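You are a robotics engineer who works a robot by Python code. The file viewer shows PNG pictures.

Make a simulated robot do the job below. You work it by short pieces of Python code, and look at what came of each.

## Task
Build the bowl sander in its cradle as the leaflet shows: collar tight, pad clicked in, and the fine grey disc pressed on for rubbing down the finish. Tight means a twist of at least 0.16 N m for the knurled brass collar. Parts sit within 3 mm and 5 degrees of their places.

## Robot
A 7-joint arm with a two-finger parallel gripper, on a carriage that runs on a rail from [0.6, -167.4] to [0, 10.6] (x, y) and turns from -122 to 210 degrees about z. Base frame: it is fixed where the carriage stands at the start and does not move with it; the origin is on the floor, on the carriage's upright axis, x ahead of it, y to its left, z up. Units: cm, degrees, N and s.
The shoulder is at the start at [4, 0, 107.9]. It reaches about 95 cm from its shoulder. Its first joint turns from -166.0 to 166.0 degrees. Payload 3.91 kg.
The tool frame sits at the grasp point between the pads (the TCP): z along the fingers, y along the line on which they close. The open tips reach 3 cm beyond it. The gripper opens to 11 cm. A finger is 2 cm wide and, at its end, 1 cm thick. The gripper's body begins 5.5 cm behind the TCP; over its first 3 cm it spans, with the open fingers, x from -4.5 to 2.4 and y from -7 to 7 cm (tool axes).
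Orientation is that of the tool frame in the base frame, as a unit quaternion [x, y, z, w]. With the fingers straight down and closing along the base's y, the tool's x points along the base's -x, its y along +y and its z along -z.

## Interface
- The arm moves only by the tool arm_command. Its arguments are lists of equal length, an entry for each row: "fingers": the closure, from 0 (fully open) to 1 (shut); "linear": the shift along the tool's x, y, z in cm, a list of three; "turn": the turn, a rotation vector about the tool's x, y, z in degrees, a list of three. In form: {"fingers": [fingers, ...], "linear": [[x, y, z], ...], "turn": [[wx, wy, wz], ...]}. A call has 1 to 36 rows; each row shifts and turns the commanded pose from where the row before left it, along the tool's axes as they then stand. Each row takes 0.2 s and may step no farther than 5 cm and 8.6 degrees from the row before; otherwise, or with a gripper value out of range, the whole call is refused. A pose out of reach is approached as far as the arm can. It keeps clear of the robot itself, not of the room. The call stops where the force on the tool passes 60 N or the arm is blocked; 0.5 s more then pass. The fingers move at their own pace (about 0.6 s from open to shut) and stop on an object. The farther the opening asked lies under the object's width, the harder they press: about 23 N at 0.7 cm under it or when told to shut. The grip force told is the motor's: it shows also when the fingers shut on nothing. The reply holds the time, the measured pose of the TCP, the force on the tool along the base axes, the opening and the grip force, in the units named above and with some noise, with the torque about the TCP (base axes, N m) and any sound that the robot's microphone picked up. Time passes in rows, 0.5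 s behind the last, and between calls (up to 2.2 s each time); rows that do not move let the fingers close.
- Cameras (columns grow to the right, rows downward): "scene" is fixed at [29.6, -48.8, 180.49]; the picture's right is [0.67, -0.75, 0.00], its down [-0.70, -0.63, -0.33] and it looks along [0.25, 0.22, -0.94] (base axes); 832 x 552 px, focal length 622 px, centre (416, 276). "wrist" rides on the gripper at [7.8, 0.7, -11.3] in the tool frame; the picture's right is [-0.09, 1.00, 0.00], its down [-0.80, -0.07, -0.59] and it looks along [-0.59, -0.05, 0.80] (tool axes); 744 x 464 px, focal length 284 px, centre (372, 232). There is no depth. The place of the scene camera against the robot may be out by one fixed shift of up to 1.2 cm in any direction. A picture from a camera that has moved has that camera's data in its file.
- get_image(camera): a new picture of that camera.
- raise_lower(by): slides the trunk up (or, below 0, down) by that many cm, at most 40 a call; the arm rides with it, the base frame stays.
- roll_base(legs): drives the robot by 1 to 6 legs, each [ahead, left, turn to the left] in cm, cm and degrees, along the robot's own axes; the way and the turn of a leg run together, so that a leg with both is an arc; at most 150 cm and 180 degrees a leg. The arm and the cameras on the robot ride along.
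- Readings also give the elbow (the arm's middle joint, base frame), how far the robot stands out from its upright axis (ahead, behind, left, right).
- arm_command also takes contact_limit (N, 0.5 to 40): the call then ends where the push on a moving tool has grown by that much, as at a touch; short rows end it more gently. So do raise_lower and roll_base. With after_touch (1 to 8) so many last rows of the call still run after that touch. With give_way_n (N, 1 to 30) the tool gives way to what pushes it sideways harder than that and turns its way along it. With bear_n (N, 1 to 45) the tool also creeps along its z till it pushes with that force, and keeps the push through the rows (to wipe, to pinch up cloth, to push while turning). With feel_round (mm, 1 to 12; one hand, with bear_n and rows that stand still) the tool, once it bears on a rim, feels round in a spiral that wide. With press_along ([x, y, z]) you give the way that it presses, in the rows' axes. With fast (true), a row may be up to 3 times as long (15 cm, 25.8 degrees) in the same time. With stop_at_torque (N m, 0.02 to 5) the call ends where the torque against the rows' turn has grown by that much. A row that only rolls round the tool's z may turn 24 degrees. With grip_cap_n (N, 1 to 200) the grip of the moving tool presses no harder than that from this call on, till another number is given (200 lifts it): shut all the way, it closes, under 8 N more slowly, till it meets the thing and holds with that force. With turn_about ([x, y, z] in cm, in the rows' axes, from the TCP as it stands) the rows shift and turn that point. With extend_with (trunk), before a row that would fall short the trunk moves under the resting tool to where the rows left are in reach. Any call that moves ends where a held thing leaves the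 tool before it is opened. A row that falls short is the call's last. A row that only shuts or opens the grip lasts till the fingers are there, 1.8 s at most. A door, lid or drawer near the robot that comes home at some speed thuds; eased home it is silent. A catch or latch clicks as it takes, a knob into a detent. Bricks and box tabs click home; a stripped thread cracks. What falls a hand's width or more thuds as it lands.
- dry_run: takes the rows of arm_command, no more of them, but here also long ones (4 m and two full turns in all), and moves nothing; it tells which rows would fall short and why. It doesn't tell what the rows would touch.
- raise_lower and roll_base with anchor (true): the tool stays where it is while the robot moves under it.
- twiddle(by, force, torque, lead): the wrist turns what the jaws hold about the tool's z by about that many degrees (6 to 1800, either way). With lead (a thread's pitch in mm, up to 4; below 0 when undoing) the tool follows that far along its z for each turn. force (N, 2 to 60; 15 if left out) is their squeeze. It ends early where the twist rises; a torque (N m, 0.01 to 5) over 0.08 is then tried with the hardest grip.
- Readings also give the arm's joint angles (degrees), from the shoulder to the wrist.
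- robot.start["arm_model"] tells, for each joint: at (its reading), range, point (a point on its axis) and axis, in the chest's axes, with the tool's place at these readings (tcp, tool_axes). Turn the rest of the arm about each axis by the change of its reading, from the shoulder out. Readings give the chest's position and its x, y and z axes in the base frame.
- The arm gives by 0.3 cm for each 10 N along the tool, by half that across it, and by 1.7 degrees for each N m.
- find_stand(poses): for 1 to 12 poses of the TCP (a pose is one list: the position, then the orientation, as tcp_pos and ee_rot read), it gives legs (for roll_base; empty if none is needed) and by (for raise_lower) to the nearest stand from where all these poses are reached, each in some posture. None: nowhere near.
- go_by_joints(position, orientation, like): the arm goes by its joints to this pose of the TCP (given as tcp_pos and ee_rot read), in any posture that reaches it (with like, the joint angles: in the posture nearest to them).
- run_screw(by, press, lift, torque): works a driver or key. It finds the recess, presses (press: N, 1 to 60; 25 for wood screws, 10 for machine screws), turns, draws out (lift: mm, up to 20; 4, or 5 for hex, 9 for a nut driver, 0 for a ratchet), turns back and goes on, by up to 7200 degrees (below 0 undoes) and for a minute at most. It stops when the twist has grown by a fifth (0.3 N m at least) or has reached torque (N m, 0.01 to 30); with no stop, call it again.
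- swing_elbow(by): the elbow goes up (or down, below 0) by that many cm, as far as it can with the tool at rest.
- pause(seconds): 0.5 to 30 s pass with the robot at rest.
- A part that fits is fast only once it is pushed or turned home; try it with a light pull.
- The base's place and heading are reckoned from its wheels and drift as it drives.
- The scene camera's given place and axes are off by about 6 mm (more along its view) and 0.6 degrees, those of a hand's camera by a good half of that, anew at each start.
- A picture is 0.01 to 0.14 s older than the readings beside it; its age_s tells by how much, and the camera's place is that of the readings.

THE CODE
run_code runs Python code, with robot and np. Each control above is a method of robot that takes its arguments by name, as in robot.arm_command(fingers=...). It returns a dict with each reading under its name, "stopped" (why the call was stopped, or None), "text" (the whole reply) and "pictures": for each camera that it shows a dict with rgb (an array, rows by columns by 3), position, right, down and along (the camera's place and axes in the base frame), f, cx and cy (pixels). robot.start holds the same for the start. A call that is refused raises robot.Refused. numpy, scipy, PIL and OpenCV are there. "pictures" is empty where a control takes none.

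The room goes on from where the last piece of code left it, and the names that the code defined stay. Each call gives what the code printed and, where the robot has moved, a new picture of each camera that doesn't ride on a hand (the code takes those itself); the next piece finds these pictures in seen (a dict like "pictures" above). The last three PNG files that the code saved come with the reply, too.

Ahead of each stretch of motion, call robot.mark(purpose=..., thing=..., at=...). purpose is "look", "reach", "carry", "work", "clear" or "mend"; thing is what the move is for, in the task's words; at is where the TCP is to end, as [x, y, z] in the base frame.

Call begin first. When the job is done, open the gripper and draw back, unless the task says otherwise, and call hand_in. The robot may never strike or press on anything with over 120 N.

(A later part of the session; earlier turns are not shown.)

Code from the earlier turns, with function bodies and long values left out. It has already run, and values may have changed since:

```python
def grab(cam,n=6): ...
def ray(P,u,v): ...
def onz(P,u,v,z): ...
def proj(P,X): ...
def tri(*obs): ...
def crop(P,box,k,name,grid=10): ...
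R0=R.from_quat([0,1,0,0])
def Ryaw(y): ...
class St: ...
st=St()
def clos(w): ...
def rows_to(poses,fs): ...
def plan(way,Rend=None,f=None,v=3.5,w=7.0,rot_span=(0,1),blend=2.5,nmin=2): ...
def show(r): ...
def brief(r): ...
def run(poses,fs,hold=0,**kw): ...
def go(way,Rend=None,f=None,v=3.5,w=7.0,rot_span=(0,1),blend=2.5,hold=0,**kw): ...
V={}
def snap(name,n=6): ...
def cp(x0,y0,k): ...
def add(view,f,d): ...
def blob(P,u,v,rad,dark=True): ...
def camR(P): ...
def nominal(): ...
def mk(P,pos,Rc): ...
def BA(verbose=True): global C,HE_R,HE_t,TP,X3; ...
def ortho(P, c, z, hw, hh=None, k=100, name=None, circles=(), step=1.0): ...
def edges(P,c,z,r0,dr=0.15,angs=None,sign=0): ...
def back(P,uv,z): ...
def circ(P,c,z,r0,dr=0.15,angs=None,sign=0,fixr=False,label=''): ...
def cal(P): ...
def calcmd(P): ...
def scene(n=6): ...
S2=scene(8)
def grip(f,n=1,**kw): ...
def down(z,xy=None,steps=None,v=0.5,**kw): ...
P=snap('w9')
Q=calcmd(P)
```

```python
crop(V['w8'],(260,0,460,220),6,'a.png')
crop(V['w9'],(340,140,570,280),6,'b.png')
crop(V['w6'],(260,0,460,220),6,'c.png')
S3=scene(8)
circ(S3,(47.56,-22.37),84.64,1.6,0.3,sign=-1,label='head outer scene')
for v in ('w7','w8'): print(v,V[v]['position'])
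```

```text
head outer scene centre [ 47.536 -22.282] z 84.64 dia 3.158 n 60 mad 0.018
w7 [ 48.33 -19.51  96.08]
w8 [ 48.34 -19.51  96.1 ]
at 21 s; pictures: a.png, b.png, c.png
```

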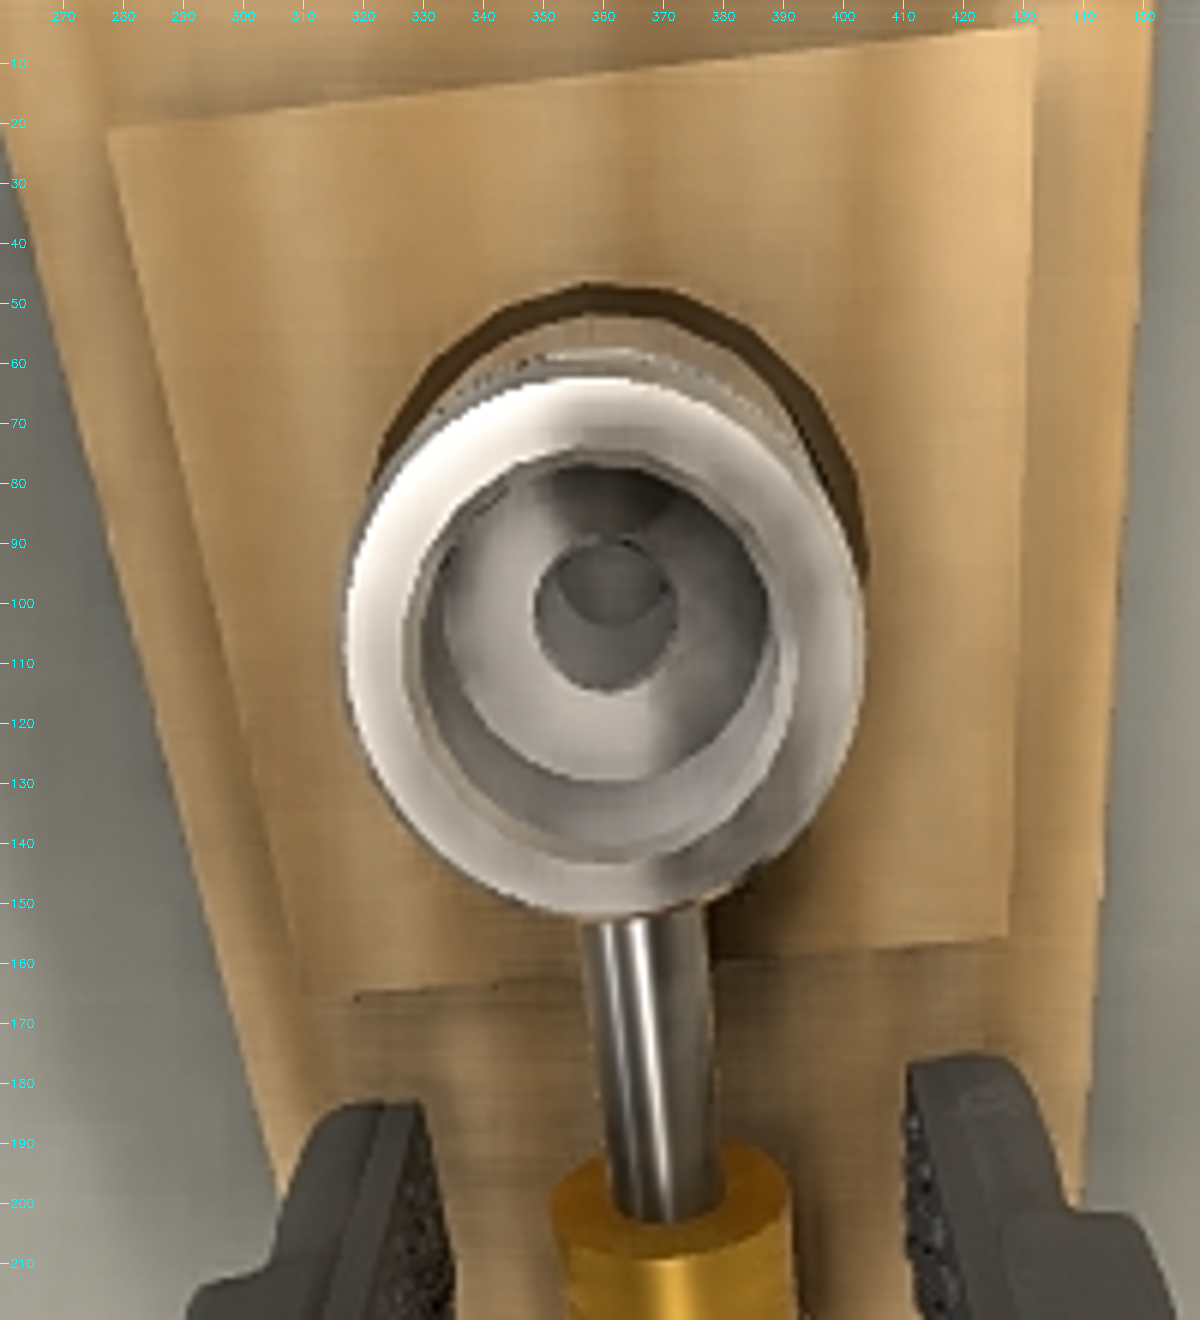

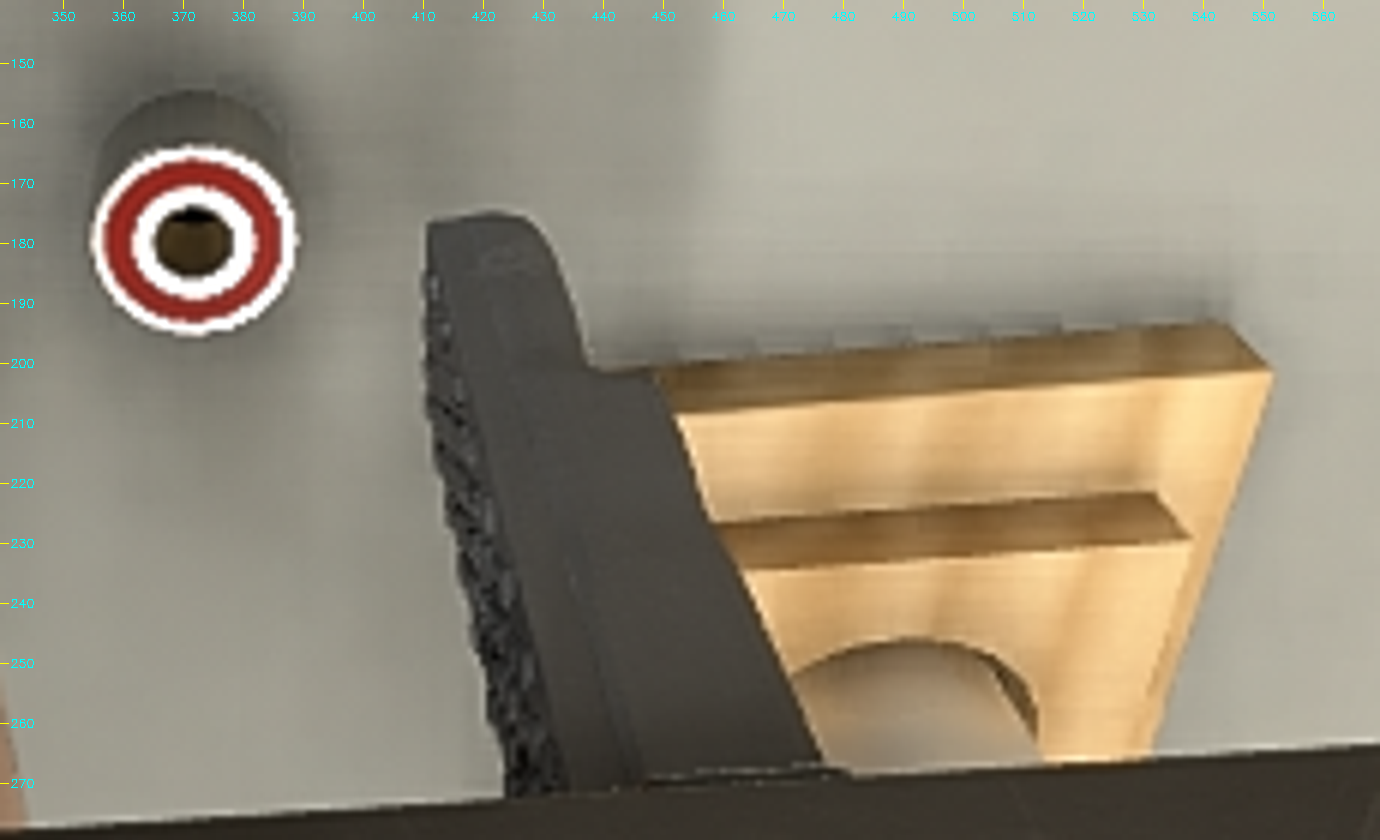

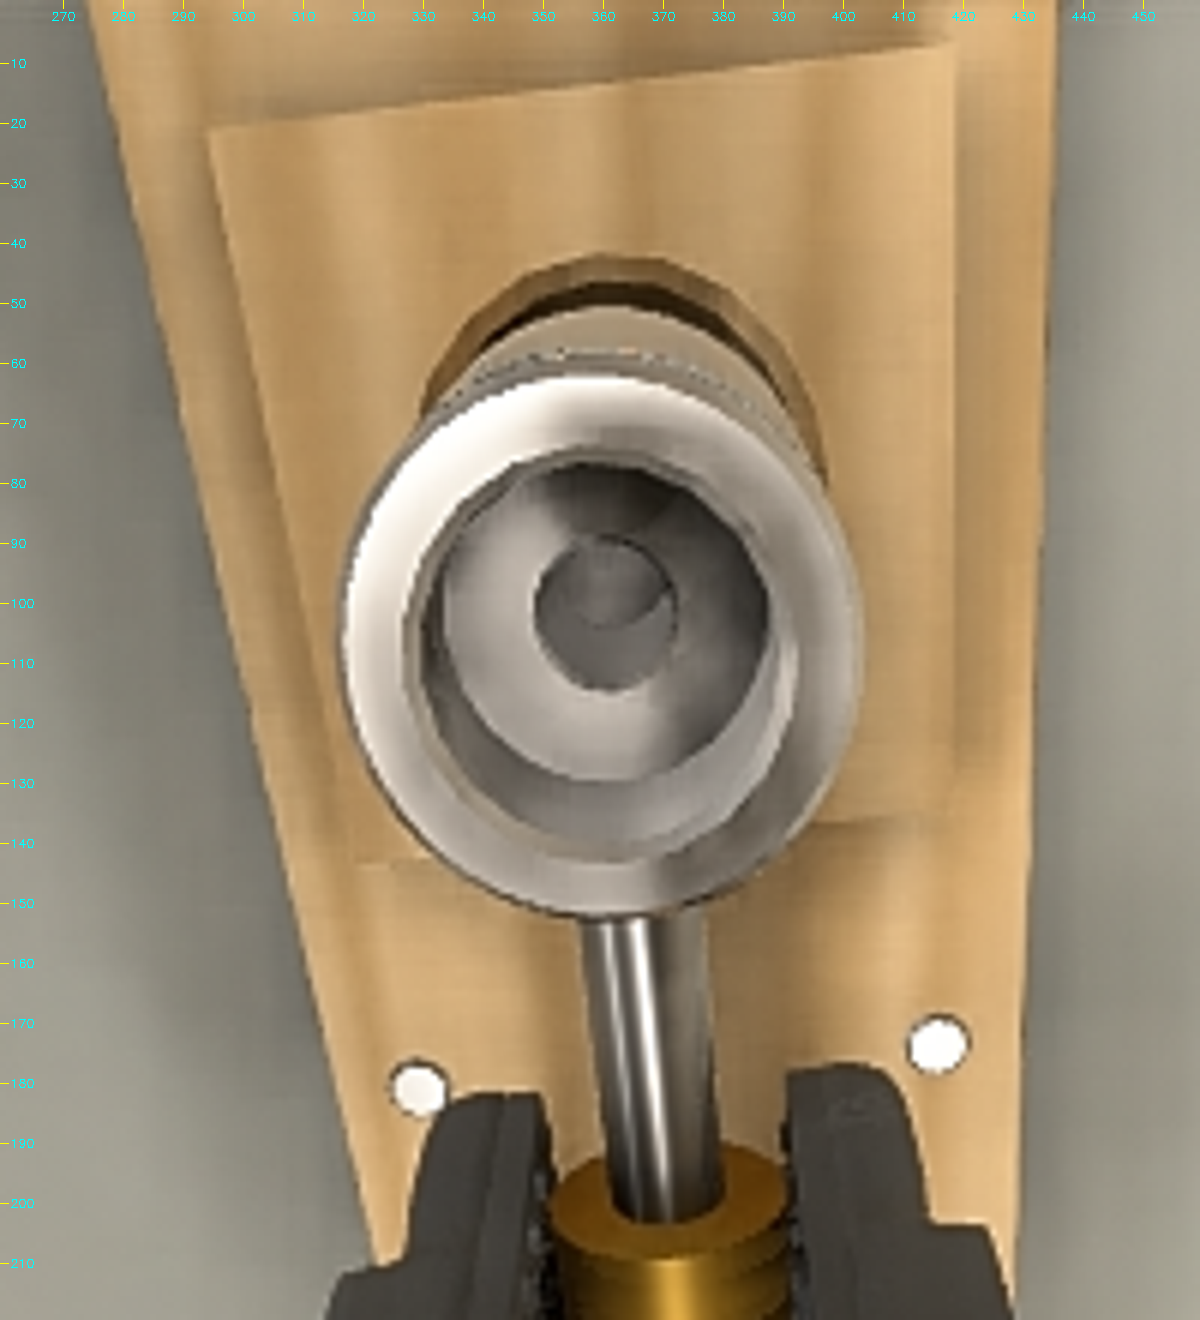

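```python
add('w8',cp(260,0,6),dict(kD=(108,130),kC=(1035,25),kB=(1008,935)))
add('w6',cp(260,0,6),dict(kD=(209,133),kC=(956,43),screw1=(419,1089),screw2=(938,1044)))
add('w9',cp(340,140,6),dict(bearing=(194,242),cC=(1273,370),cCb=(1225,320),kC=(1192,538),kCb=(1154,491)))
Q=cal(V['w8']); x=circ(Q,(47.6,-22.25),84.64,1.2,0.1,sign=1,label='inner w8'); x2=circ(Q,(47.6,-22.25),84.64,1.6,0.12,sign=-1,label='outer w8')
add('w8',None,dict(head2=tuple(proj(Q,np.r_[(x[:2]+x2[:2])/2,84.64]))))
add('S',None,dict(head2=tuple(proj(S3,[47.536,-22.282,84.64])),head1=tuple(proj(S2,[44.325,1.414,83.42]))))
add('w4',None,dict(head1=tuple(proj(calcmd(V['w4']),[44.354,1.402,83.42]))))
add('w4',cp(0,0,2),dict(B2=(924,103),cC=(234,558),cCb=(255,537),kC=(150,569),kCb=(173,548),h1=(1039,444.5)))
add('w2',None,dict(head=tuple(proj(C['w2'],[53.756,-1.26,83.42]))))
BA()
circ(C['w9'],X3['bearing'],X3['bearing'][2],1.09,0.08,sign=-1,label='bearing top')
for z in (79.9,80.0): circ(C['w9'],X3['bearing'],z,1.09,0.12,angs=range(30,151,5),sign=1,fixr=True,label='bearing bottom')
for z in (83.1,83.3): circ(C['w8'],X3['head2'],z,0.5,0.12,sign=1,label='bore floor')
```

```text
inner w8 centre [ 47.573 -22.217] z 84.64 dia 2.370 n 58 mad 0.013
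outer w8 centre [ 47.674 -22.22 ] z 84.64 dia 3.237 n 60 mad 0.011
cost 31.344526407746784 168 he [-0.037  0.041  0.342 -0.082 -0.055  0.055] sd [0.055 0.03  0.117 0.113 0.09  0.092] scene [ 0.914  0.044  0.504  0.117 -0.315  0.334] fing [-0.036 -0.04   0.047]
w0 [ 0.028  0.036 -0.022 -0.004  0.008  0.045] tool [ 27.699 -38.043 114.837] minus cmd [0.029 0.037 0.017]
w1 [-0.003 -0.078  0.046 -0.075  0.    -0.041] tool [ 46.137 -17.51  104.357] minus cmd [ 0.137 -0.01  -0.143]
w2 [-0.014  0.062 -0.021  0.031 -0.024  0.011] tool [56.944 -3.224 95.007] minus cmd [-0.056  0.176  0.007]
w4 [-0.013  0.028 -0.009  0.047 -0.005 -0.036] tool [49.572  0.519 83.712] minus cmd [ 0.042 -0.041 -0.038]
w6 [-0.001 -0.009 -0.003  0.001 -0.001  0.003] tool [ 47.629 -27.412  88.207] minus cmd [ 0.089  0.108 -0.093]
w8 [-0.033 -0.054  0.005 -0.005 -0.001 -0.003] tool [ 47.589 -27.415  84.941] minus cmd [0.079 0.105 0.241]
w9 [ 0.033  0.007  0.004  0.004 -0.006  0.006] tool [ 39.89  -15.066  86.313] minus cmd [ 0.04   0.094 -0.187]
bearing [ 39.919 -15.127  81.253] [0.04 0.04 0.14] {'S': [0.1, -0.0], 'w0': [-0.0, -0.1], 'w1': [0.1, -0.2], 'w9': [0.1, 0.0]}
screw1 [ 44.625 -28.311  81.118] [0.04 0.05 0.13] {'S': [0.1, 0.1], 'w0': [0.1, -0.0], 'w1': [0.1, -0.1], 'w6': [0.1, -0.1]}
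screw2 [ 50.639 -28.299  81.113] [0.04 0.05 0.13] {'S': [-0.0, 0.1], 'w0': [0.1, -0.1], 'w1': [0.1, 0.1], 'w2': [-0.1, -0.1], 'w6': [0.1, -0.0]}
cA [ 43.67  -42.283  81.029] [0.06 0.07 0.13] {'S': [0.1, -0.2], 'w0': [-0.1, 0.1], 'w1': [-0.1, -0.3]}
cB [ 51.665 -42.298  81.03 ] [0.07 0.07 0.13] {'S': [0.0, -0.0], 'w0': [0.1, -0.4], 'w1': [-0.1, 0.2]}
cC [ 51.584 -17.811  81.02 ] [0.04 0.05 0.13] {'S': [-0.0, 0.3], 'w1': [-0.0, 0.0], 'w2': [0.1, -0.3], 'w9': [0.2, -0.1], 'w4': [-0.1, 0.5]}
cD [ 43.631 -17.797  81.03 ] [0.05 0.05 0.13] {'S': [-0.0, 0.1], 'w1': [0.1, 0.1]}
kA [ 44.672 -25.309  81.979] [0.05 0.05 0.13] {'S': [-0.3, -0.0], 'w0': [0.2, 0.7], 'w1': [-0.4, 0.0]}
kB [ 50.633 -25.361  81.993] [0.04 0.05 0.13] {'S': [0.3, -0.4], 'w1': [-0.2, -0.2], 'w2': [0.4, -0.1], 'w8': [-0.2, 0.2]}
kD [ 44.627 -19.346  81.983] [0.04 0.04 0.13] {'S': [-0.2, -0.1], 'w1': [-0.3, 0.1], 'w8': [0.1, 0.1], 'w6': [-0.1, -0.1]}
head [53.8   -1.227 83.35 ] [0.06 0.05 0.16] {'S': [0.0, -0.0], 'w0': [-0.2, 0.4], 'w1': [-0.3, 0.3], 'w2': [0.2, -0.4]}
bhole [ 64.61  -10.24   83.809] [0.07 0.07 0.14] {'S': [0.2, 0.0], 'w1': [0.2, -0.2]}
bs1 [66.864 -7.956 83.899] [0.08 0.06 0.16] {'S': [0.1, 0.1], 'w1': [0.2, -0.1], 'w2': [-0.0, 0.1]}
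bs2 [ 66.831 -12.578  83.942] [0.11 0.08 0.21] {'S': [0.0, 0.1], 'w1': [0.1, 0.0]}
bk1 [61.621 -7.275 83.809] [0.06 0.06 0.14] {'S': [0.0, 0.1], 'w1': [-0.1, 0.1], 'w2': [0.2, -0.1]}
bk2 [ 61.619 -13.256  83.803] [0.06 0.06 0.14] {'S': [-0.0, -0.1], 'w1': [0.3, -0.1], 'w2': [-0.3, 0.1]}
bk3 [ 67.617 -13.266  83.808] [0.08 0.07 0.14] {'S': [-0.0, -0.2], 'w1': [-0.2, -0.2]}
bk4 [67.617 -7.232 83.807] [0.07 0.06 0.14] {'S': [-0.0, 0.0], 'w1': [-0.0, -0.0], 'w2': [-0.0, 0.1]}
bk2b [ 61.655 -13.251  79.943] [0.06 0.06 0.14] {'S': [-0.2, 0.1], 'w1': [0.2, 0.2], 'w2': [-0.2, 0.1]}
collar [ 67.096 -20.447  80.997] [0.07 0.07 0.15] {'S': [-0.0, 0.1], 'w1': [0.0, 0.2], 'w2': [0.0, 0.0]}
pad [ 66.773 -29.281  86.341] [0.07 0.07 0.14] {'S': [-0.0, 0.1], 'w2': [0.0, 0.1]}
h1 [51.553  7.63  82.981] [0.07 0.06 0.15] {'S': [0.1, 0.3], 'w1': [0.0, 0.1], 'w2': [0.1, -0.1], 'w0': [-0.3, -0.1], 'w4': [0.1, 0.1]}
h2 [51.54  13.835 82.979] [0.07 0.08 0.15] {'S': [0.1, -0.1], 'w1': [0.0, 0.1], 'w2': [-0.0, -0.2], 'w0': [0.1, 0.2]}
h3 [54.429 18.906 82.982] [0.08 0.09 0.15] {'S': [0.0, 0.2], 'w1': [0.0, -0.1], 'w2': [-0.0, 0.2], 'w0': [0.2, -0.1]}
h4 [48.568 18.914 82.98 ] [0.08 0.09 0.15] {'S': [0.0, 0.2], 'w1': [0.1, 0.1], 'w0': [0.0, 0.1]}
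h5 [57.523 25.084 82.983] [0.1  0.11 0.15] {'S': [0.0, -0.1], 'w1': [-0.0, 0.1], 'w0': [0.0, -0.3]}
B1 [59.581  5.223 82.984] [0.07 0.07 0.15] {'S': [-0.2, -0.4], 'w0': [-0.2, -0.3], 'w1': [-0.1, -0.2], 'w2': [-0.1, 0.1]}
B2 [43.553  5.217 82.981] [0.05 0.05 0.15] {'S': [-0.3, -0.1], 'w1': [-0.1, -0.1], 'w4': [-0.0, 0.0]}
B3 [59.531 27.831 82.983] [0.11 0.12 0.15] {'S': [-0.1, -0.1], 'w1': [-0.1, -0.1]}
red [ 44.74  -51.359  80.643] [0.09 0.08 0.22] {'w0': [0.1, 0.1], 'S': [0.0, 0.1]}
grey [ 55.057 -50.247  80.643] [0.11 0.08 0.22] {'w0': [0.2, 0.0], 'S': [0.0, 0.1]}
kC [ 50.639 -19.327  81.988] [0.04 0.04 0.13] {'w1': [-0.0, 0.0], 'w2': [0.5, 0.1], 'w8': [0.1, -0.1], 'w6': [-0.0, 0.2], 'w9': [-0.0, 0.1], 'w4': [-0.3, -0.1]}
bk1b [61.622 -7.265 79.944] [0.07 0.06 0.14] {'w1': [0.3, 0.2], 'w2': [-0.2, -0.1]}
cCb [ 51.562 -17.779  79.953] [0.04 0.06 0.14] {'w2': [-0.5, 0.0], 'w9': [0.1, -0.0], 'w4': [0.4, -0.3]}
kCb [ 50.637 -19.332  81.04 ] [0.04 0.05 0.13] {'w2': [-0.1, 0.3], 'w9': [-0.2, -0.0], 'w4': [0.1, -0.2]}
head2 [ 47.593 -22.302  84.709] [0.04 0.05 0.16] {'w8': [-0.0, -0.0], 'S': [0.0, -0.0]}
head1 [44.41   1.361 83.508] [0.05 0.05 0.17] {'S': [0.1, -0.2], 'w4': [-0.0, -0.1]}
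[[-0.6, -0.5], [-0.1, 0.5], [0.0, -0.1], [-0.2, -0.2], [0.0, -0.1], [0.5, 0.3], [-0.2, 0.4], [0.0, -0.8]]
bearing top centre [ 39.919 -15.146] z 81.25 dia 2.109 n 60 mad 0.007
bearing bottom centre [ 39.91  -15.124] z 79.90 dia 2.180 n 25 mad 0.007
bearing bottom centre [ 39.914 -15.086] z 80.00 dia 2.180 n 25 mad 0.007
bore floor centre [ 47.593 -22.332] z 83.10 dia 1.003 n 57 mad 0.004
bore floor centre [ 47.603 -22.29 ] z 83.30 dia 0.987 n 57 mad 0.004
at 21 s; pictures: none, as the robot has not moved
```

```python
r=go([[39.88,-15.21,83.73]],v=1.2)
P=snap('w10'); Q=cal(P); print(Q['tp'])
x=circ(Q,(39.92,-15.13),81.25,0.92,0.12,sign=1,label='bearing red')
print('in tool',Q['tR'].inv().apply(np.r_[x[:2],81.25]-Q['tp']))
```

```text
clock: 21.8 | tcp_pos: [39.83, -15.33, 83.8] | contact_force: [0.3, 0.4, -0.4] | wrist_torque: [0.02, 0.01, 0.0] | grip_width: 4.23 | grip_force: 0.0 | joint angles: [0.8, 36.7, -25.5, 128.2, 41.2, 23.1, 29.4] | joints allow a turn about the tool's z of: [170.0, -300.0] | chest position: [0.0, 0.05, 107.89] | ypr [-89.76  -0.16   0.16] | cmd [ 39.88 -15.21  83.73]
[ 39.951 -15.264  83.808]
bearing red centre [ 39.912 -15.206] z 81.25 dia 1.843 n 60 mad 0.005
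in tool [ 0.056 -0.043  2.558]
at 22 s; pictures: scene, w.png
```

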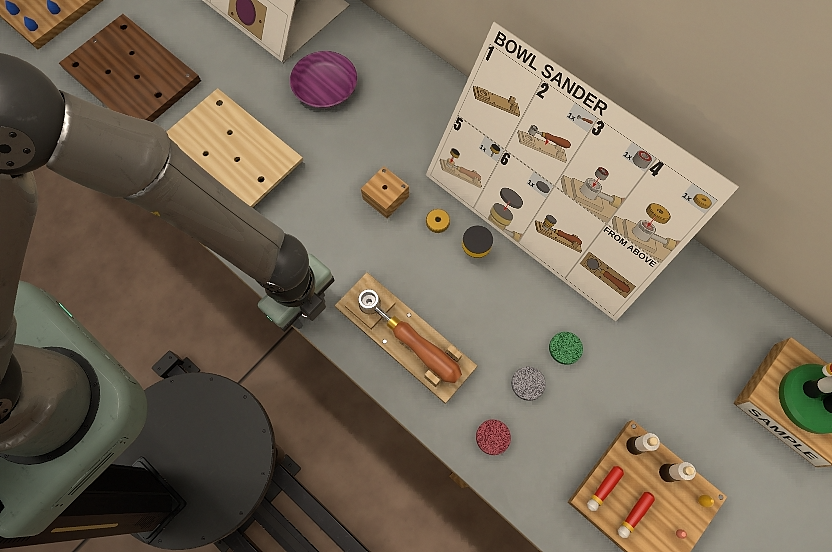

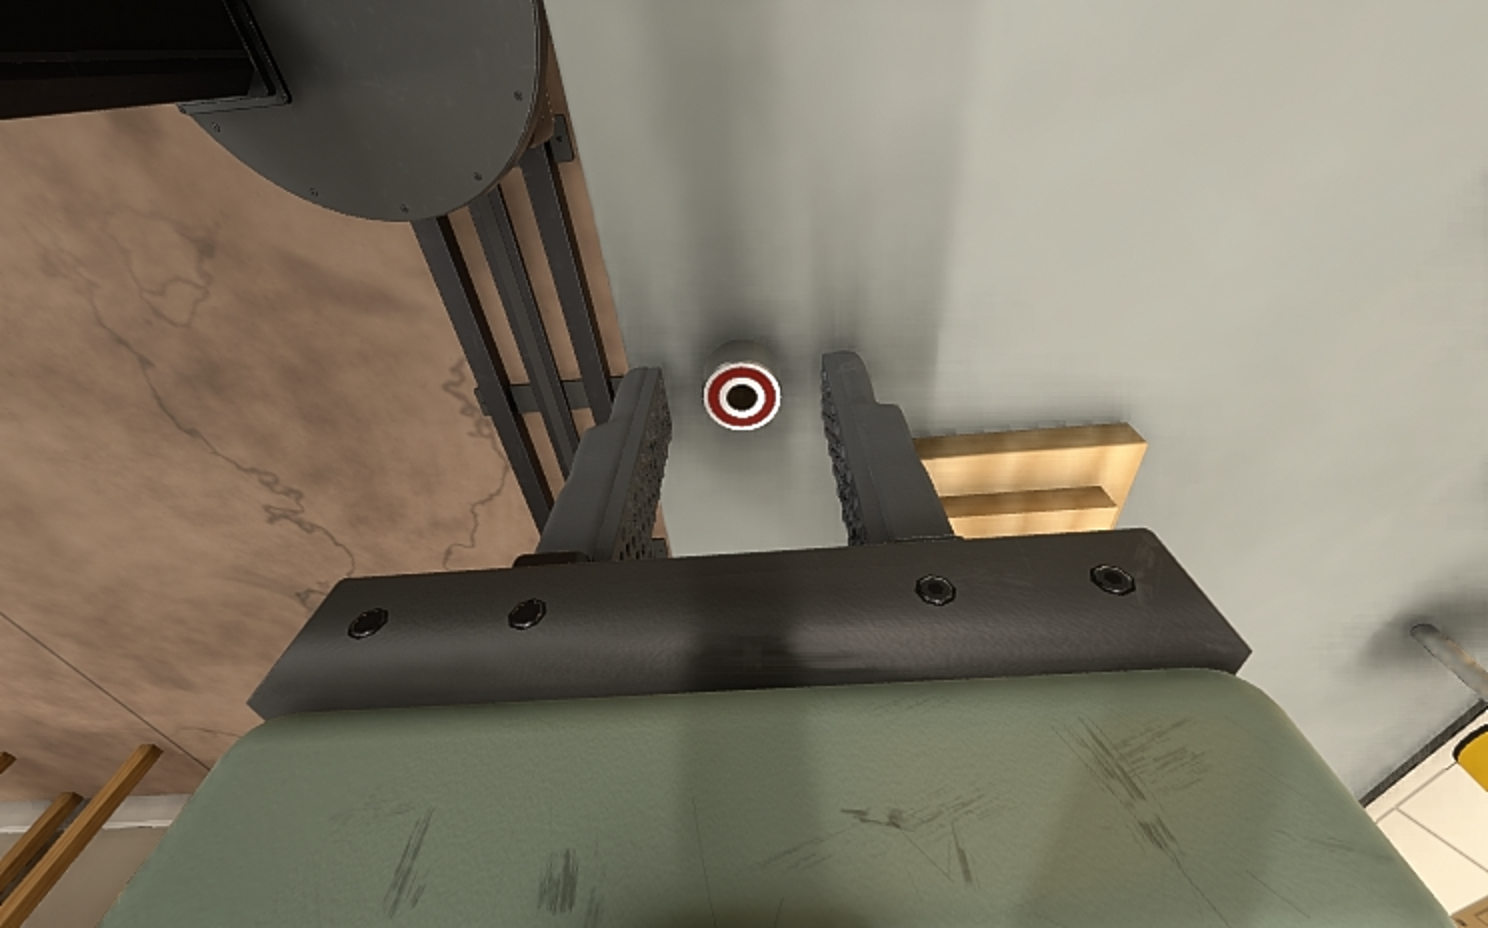

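```python
p=st.p+[0,0.03,-0.2]
r=run([(p,st.R)]*4,[clos(3.4),clos(3.0),1.0,1.0])
def toolcam(P):
    # camera in a frame with the TCP at origin and the tool as at yaw 0 (z up)
    return mk(P,R0.apply(HE_t),R0*HE_R)
P=snap('w11'); x=circ(toolcam(P),(0,0),-2.36,0.92,0.12,sign=1,label='bearing red (tool)')
if 1.8<r['grip_width']<2.3:
    robot.mark(purpose='carry',thing='bearing into the head',at=[47.6,-22.3,87.7])
    a=st.p.copy()
    r=go([[a[0],a[1],90.6],[47.58,-22.35,90.6],[47.58,-22.35,89.6]],v=2.4,blend=1.5,hold=2)
    P=snap('w12'); x=circ(toolcam(P),(0,0),-2.36,0.92,0.12,sign=1,label='bearing red (tool)')
    crop(P,(320,130,430,240),10,'a.png')
```

```text
clock: 22.9 | tcp_pos: [39.88, -15.2, 83.55] | contact_force: [-0.2, -0.2, -0.4] | mean force: [0.25, -0.03, -0.26] | wrist_torque: [-0.01, 0.0, -0.03] | grip_width: 2.06 | grip_force: 22.9 | joint angles: [1.0, 36.9, -25.1, 128.3, 41.5, 22.7, 29.1] | joints allow a turn about the tool's z of: [170.0, -300.0] | chest position: [0.01, 0.05, 107.89] | ypr [-89.76  -0.16   0.16] | cmd [ 39.88 -15.18  83.53]
bearing red (tool) centre [ 0.031 -0.006] z -2.36 dia 1.845 n 60 mad 0.005
clock: 25.4 | tcp_pos: [47.59, -22.21, 89.67] | contact_force: [0.3, 0.1, -0.6] | mean force: [0.19, 0.08, -0.64] | wrist_torque: [0.0, 0.0, -0.01] | grip_width: 2.06 | grip_force: 22.9 | joint angles: [0.0, 39.9, -34.8, 109.3, 33.8, 41.4, 35.0] | joints allow a turn about the tool's z of: [160.0, -290.0] | chest position: [0.01, 0.05, 107.92] | ypr [-89.76  -0.16   0.16] | cmd [ 47.58 -22.35  89.6 ]
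bearing red (tool) centre [ 0.029 -0.004] z -2.36 dia 1.842 n 60 mad 0.006
at 25 s; pictures: scene, w.png, a.png
```

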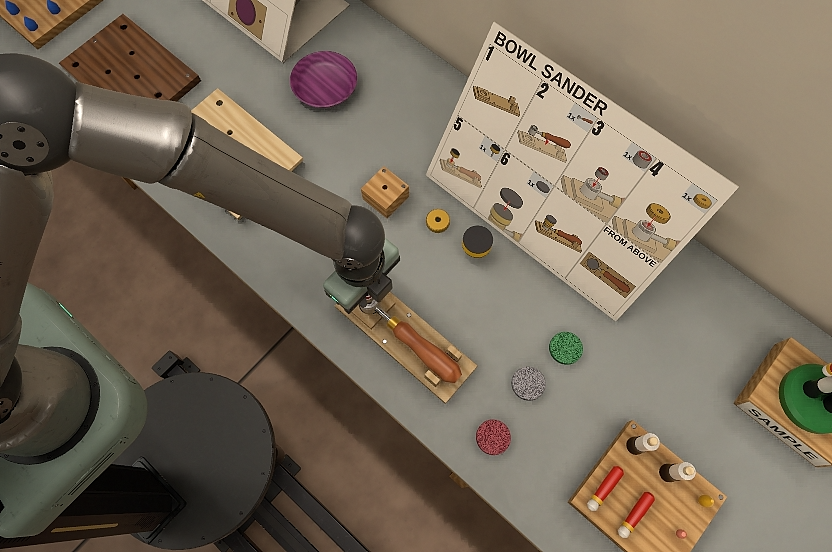

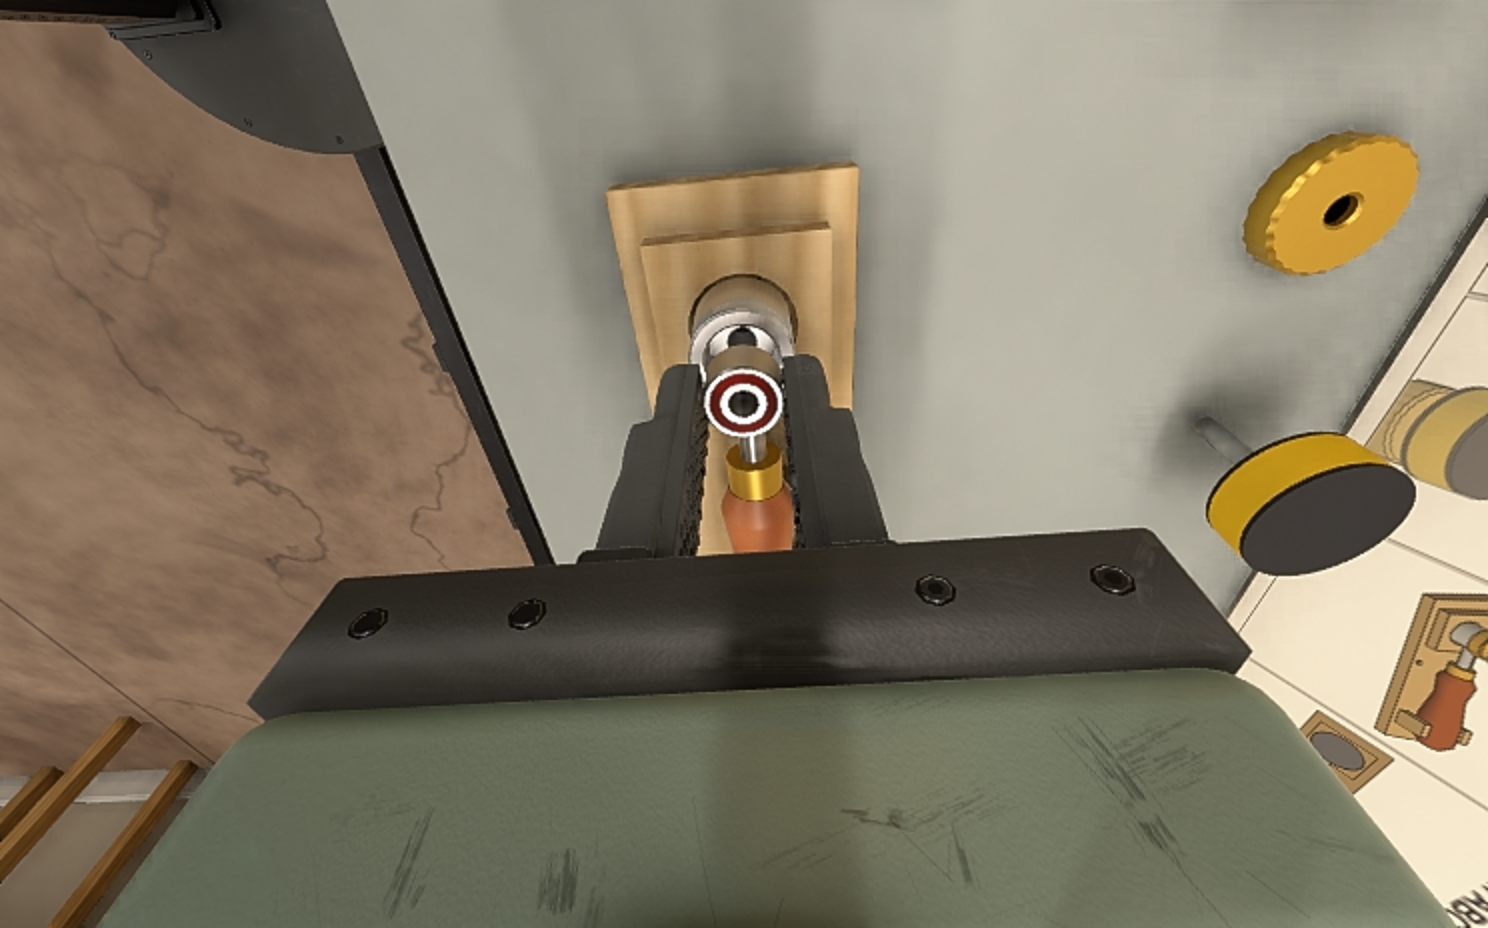

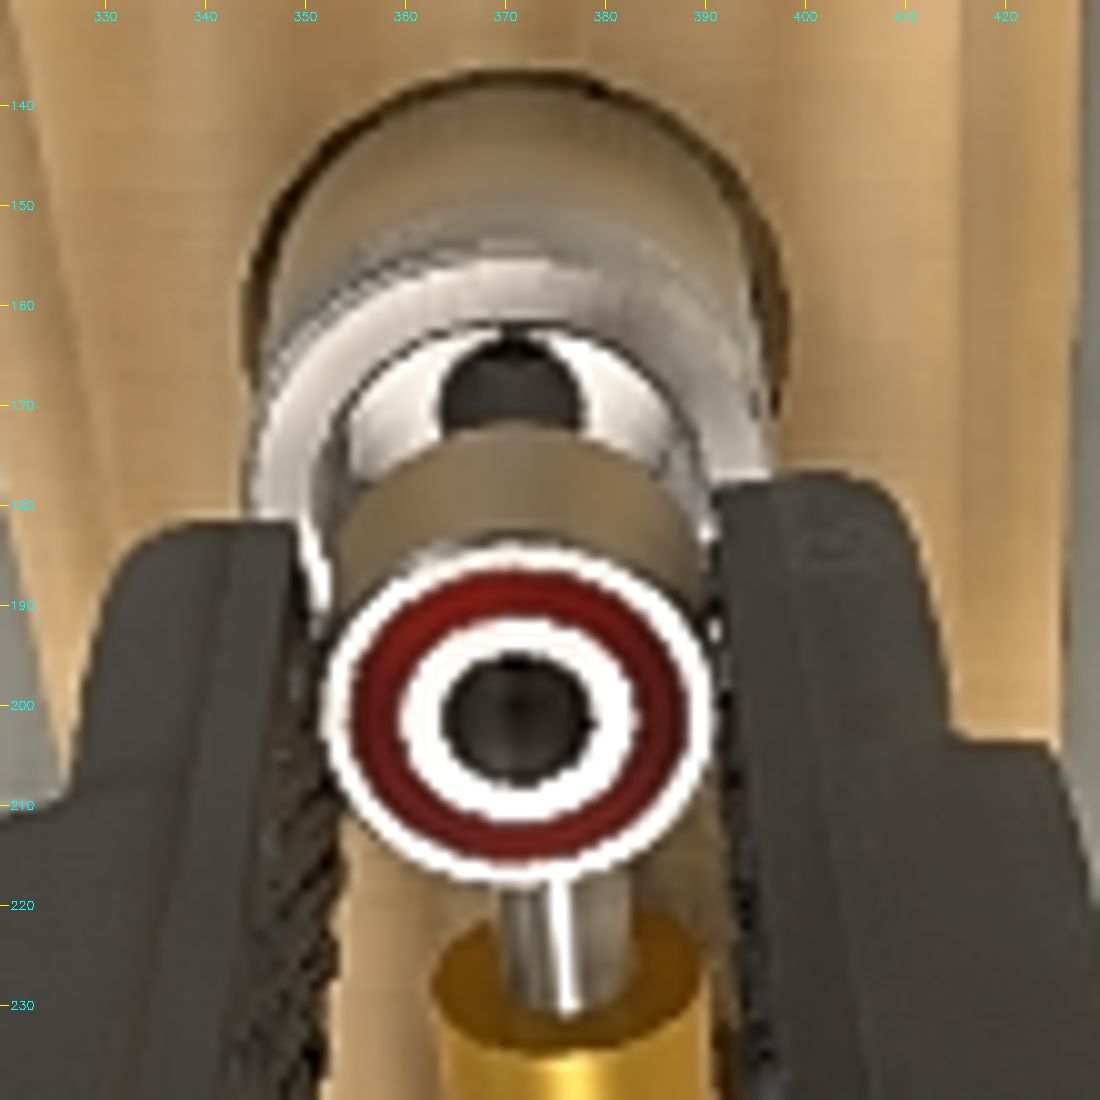

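```python
Q=cal(V['w12']); print(Q['tp'], 'bearing bottom', Q['tp']+Q['tR'].apply([-0.03,0,3.7]))
for z in (84.55,84.7):
    circ(Q,(47.6,-22.3),z,1.2,0.1,angs=range(10,171,5),label='inner',fixr=True)
    circ(Q,(47.6,-22.3),z-1.4,0.5,0.1,angs=range(0,181,5),sign=1,label='hole',fixr=True)
circ(Q,(47.6,-22.3),81.99,1.9,0.1,angs=range(0,181,5),sign=1,label='socket')
circ(Q,(47.6,-22.3),Q['tp'][2]-3.72,1.09,0.1,angs=range(30,151,5),label='bearing bottom',fixr=True)
ortho(Q,(47.6,-22.3),84.62,3,3,150,'a.png',circles=[(47.6,-22.3,1.2),(47.6,-22.3,1.6)])
```

```text
[ 47.665 -22.266  89.616] bearing bottom [ 47.669 -22.292  85.916]
inner centre [ 47.611 -22.395] z 84.55 dia 2.400 n 33 mad 0.018
hole centre [ 47.613 -22.347] z 83.15 dia 1.000 n 37 mad 0.005
inner centre [ 47.607 -22.336] z 84.70 dia 2.400 n 33 mad 0.019
hole centre [ 47.618 -22.285] z 83.30 dia 1.000 n 37 mad 0.006
socket centre [ 47.645 -22.377] z 81.99 dia 3.797 n 37 mad 0.005
bearing bottom centre [ 47.666 -22.277] z 85.90 dia 2.180 n 25 mad 0.009
at 25 s; pictures: a.png
```

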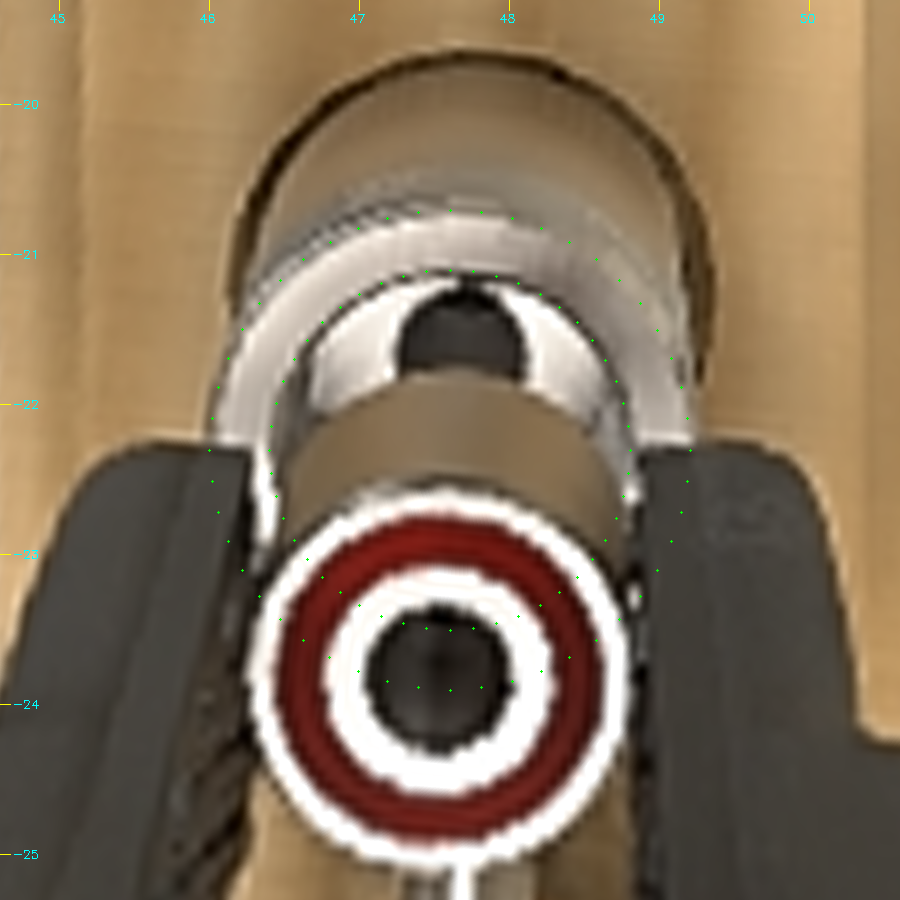

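```python
r=down(87.4,(47.525,-22.41),steps=[89.2,88.85,88.6,88.4,88.25,88.1,87.95,87.8,87.7,87.6,87.5,87.4],contact_limit=6)
P=snap('w13'); x=circ(toolcam(P),(0,0),-2.36,0.92,0.12,sign=1,label='bearing red (tool)'); print(cal(P)['tp'])
crop(P,(320,130,430,240),10,'a.png')
```

```text
clock: 28.2 | tcp_pos: [47.62, -22.44, 87.73] | contact_force: [0.1, 0.4, 0.4] | wrist_torque: [-0.02, -0.03, 0.03] | grip_width: 2.07 | grip_force: 22.9 | joint angles: [1.3, 41.7, -33.3, 109.4, 35.2, 39.4, 33.8] | joints allow a turn about the tool's z of: [160.0, -290.0] | chest position: [0.01, 0.05, 107.91] | stopped in row 11: the force on the tool changed by as much as was asked; the commanded pose now lies on the row's line, as far along as the tool got | ypr [-89.76  -0.16   0.16] | cmd [ 47.62 -22.44  87.73]
bearing red (tool) centre [0.029 0.001] z -2.36 dia 1.841 n 60 mad 0.004
[ 47.726 -22.329  87.772]
at 28 s; pictures: scene, w.png, a.png
```

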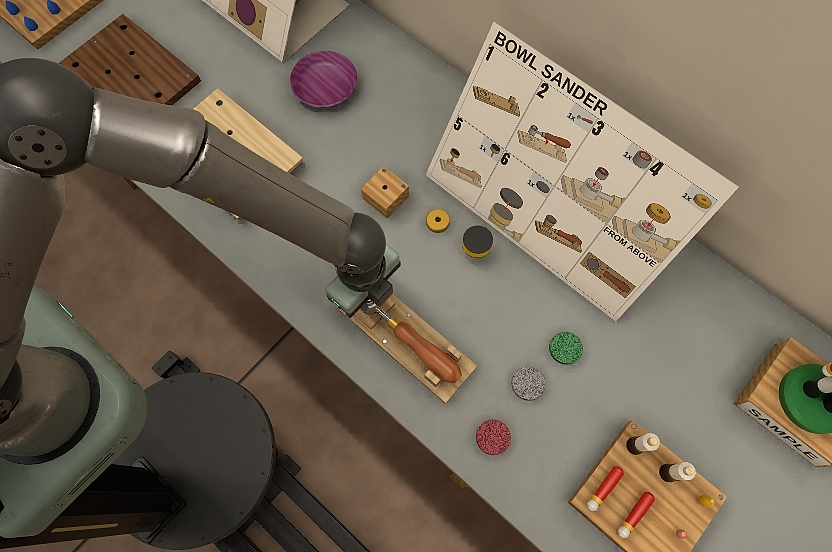

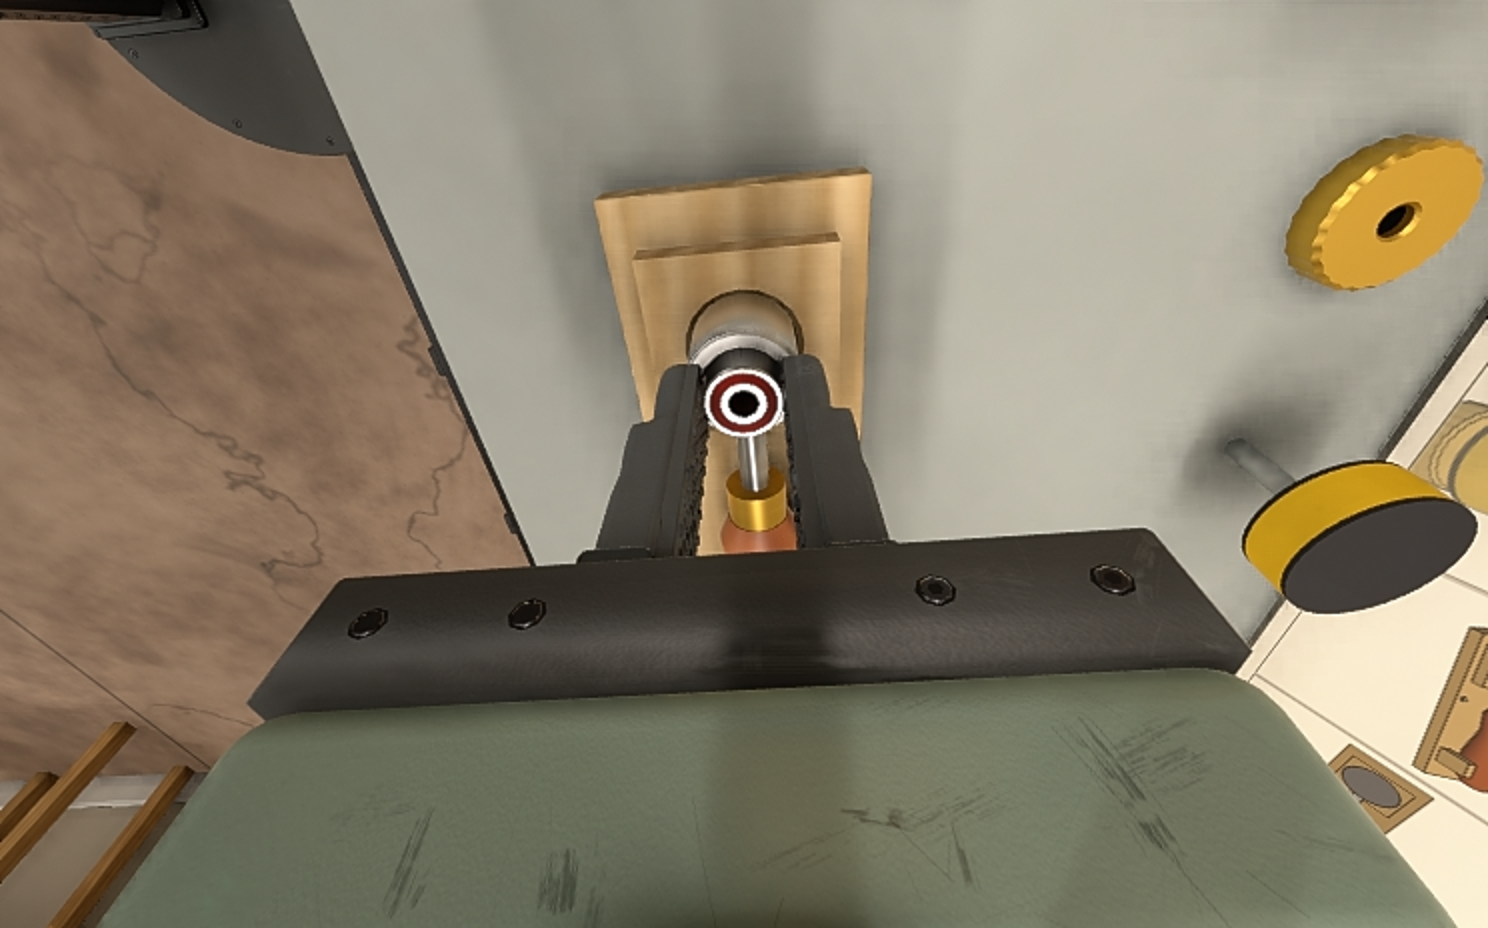

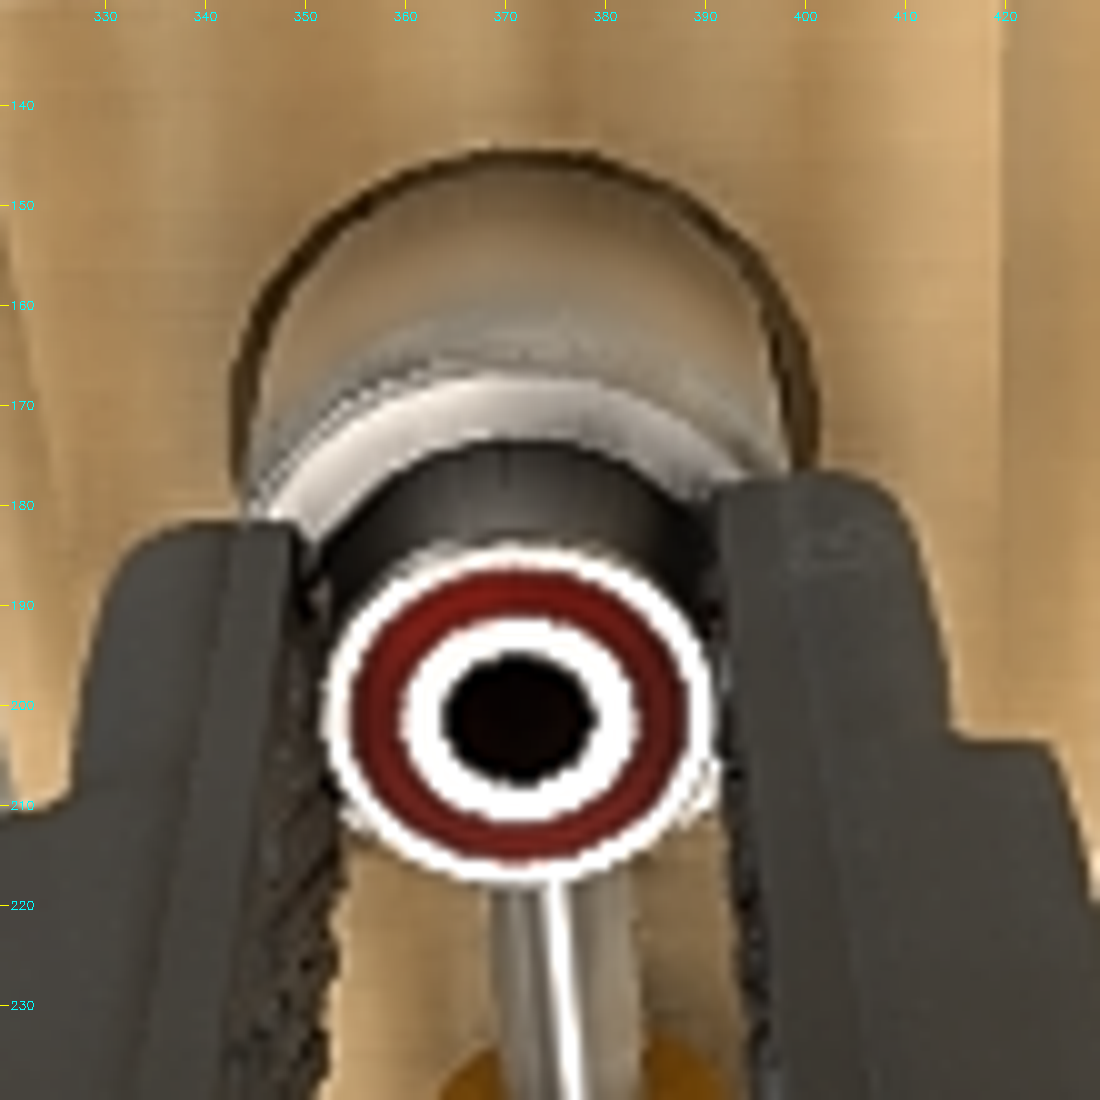

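```python
st.p=np.array([47.525,-22.41,87.72]); st.R=Ryaw(-90)
robot.mark(purpose='clear',thing='bearing',at=[47.5,-22.4,87.9])
r=run([(st.p+[0,0,0.1],st.R),(st.p+[0,0,0.15],st.R)],[clos(3.6)]*2)
P=snap('w14'); Q=cal(P); print(Q['tp'])
for z in (84.6,85.0,85.35):
    c=back(Q,np.array([blob(P,371,197,9)]),z)[0]
    x=circ(Q,c,z,0.92,0.15,sign=1,label='bearing red')
crop(P,(320,130,430,240),10,'a.png')
```

```text
clock: 29.2 | tcp_pos: [47.61, -22.24, 87.81] | contact_force: [-0.3, 0.7, 0.0] | wrist_torque: [0.0, 0.01, 0.01] | grip_width: 3.57 | grip_force: 0.1 | joint angles: [1.1, 41.6, -33.4, 109.4, 35.1, 39.6, 34.0] | joints allow a turn about the tool's z of: [160.0, -290.0] | chest position: [0.01, 0.05, 107.92] | ypr [-89.76  -0.16   0.16] | cmd [ 47.52 -22.41  87.87]
[ 47.634 -22.239  87.877]
bearing red centre [ 47.566 -22.288] z 84.60 dia 1.827 n 60 mad 0.006
bearing red centre [ 47.587 -22.068] z 85.00 dia 1.775 n 60 mad 0.006
bearing red centre [ 47.606 -21.876] z 85.35 dia 1.730 n 60 mad 0.005
at 29 s; pictures: scene, w.png, a.png
```

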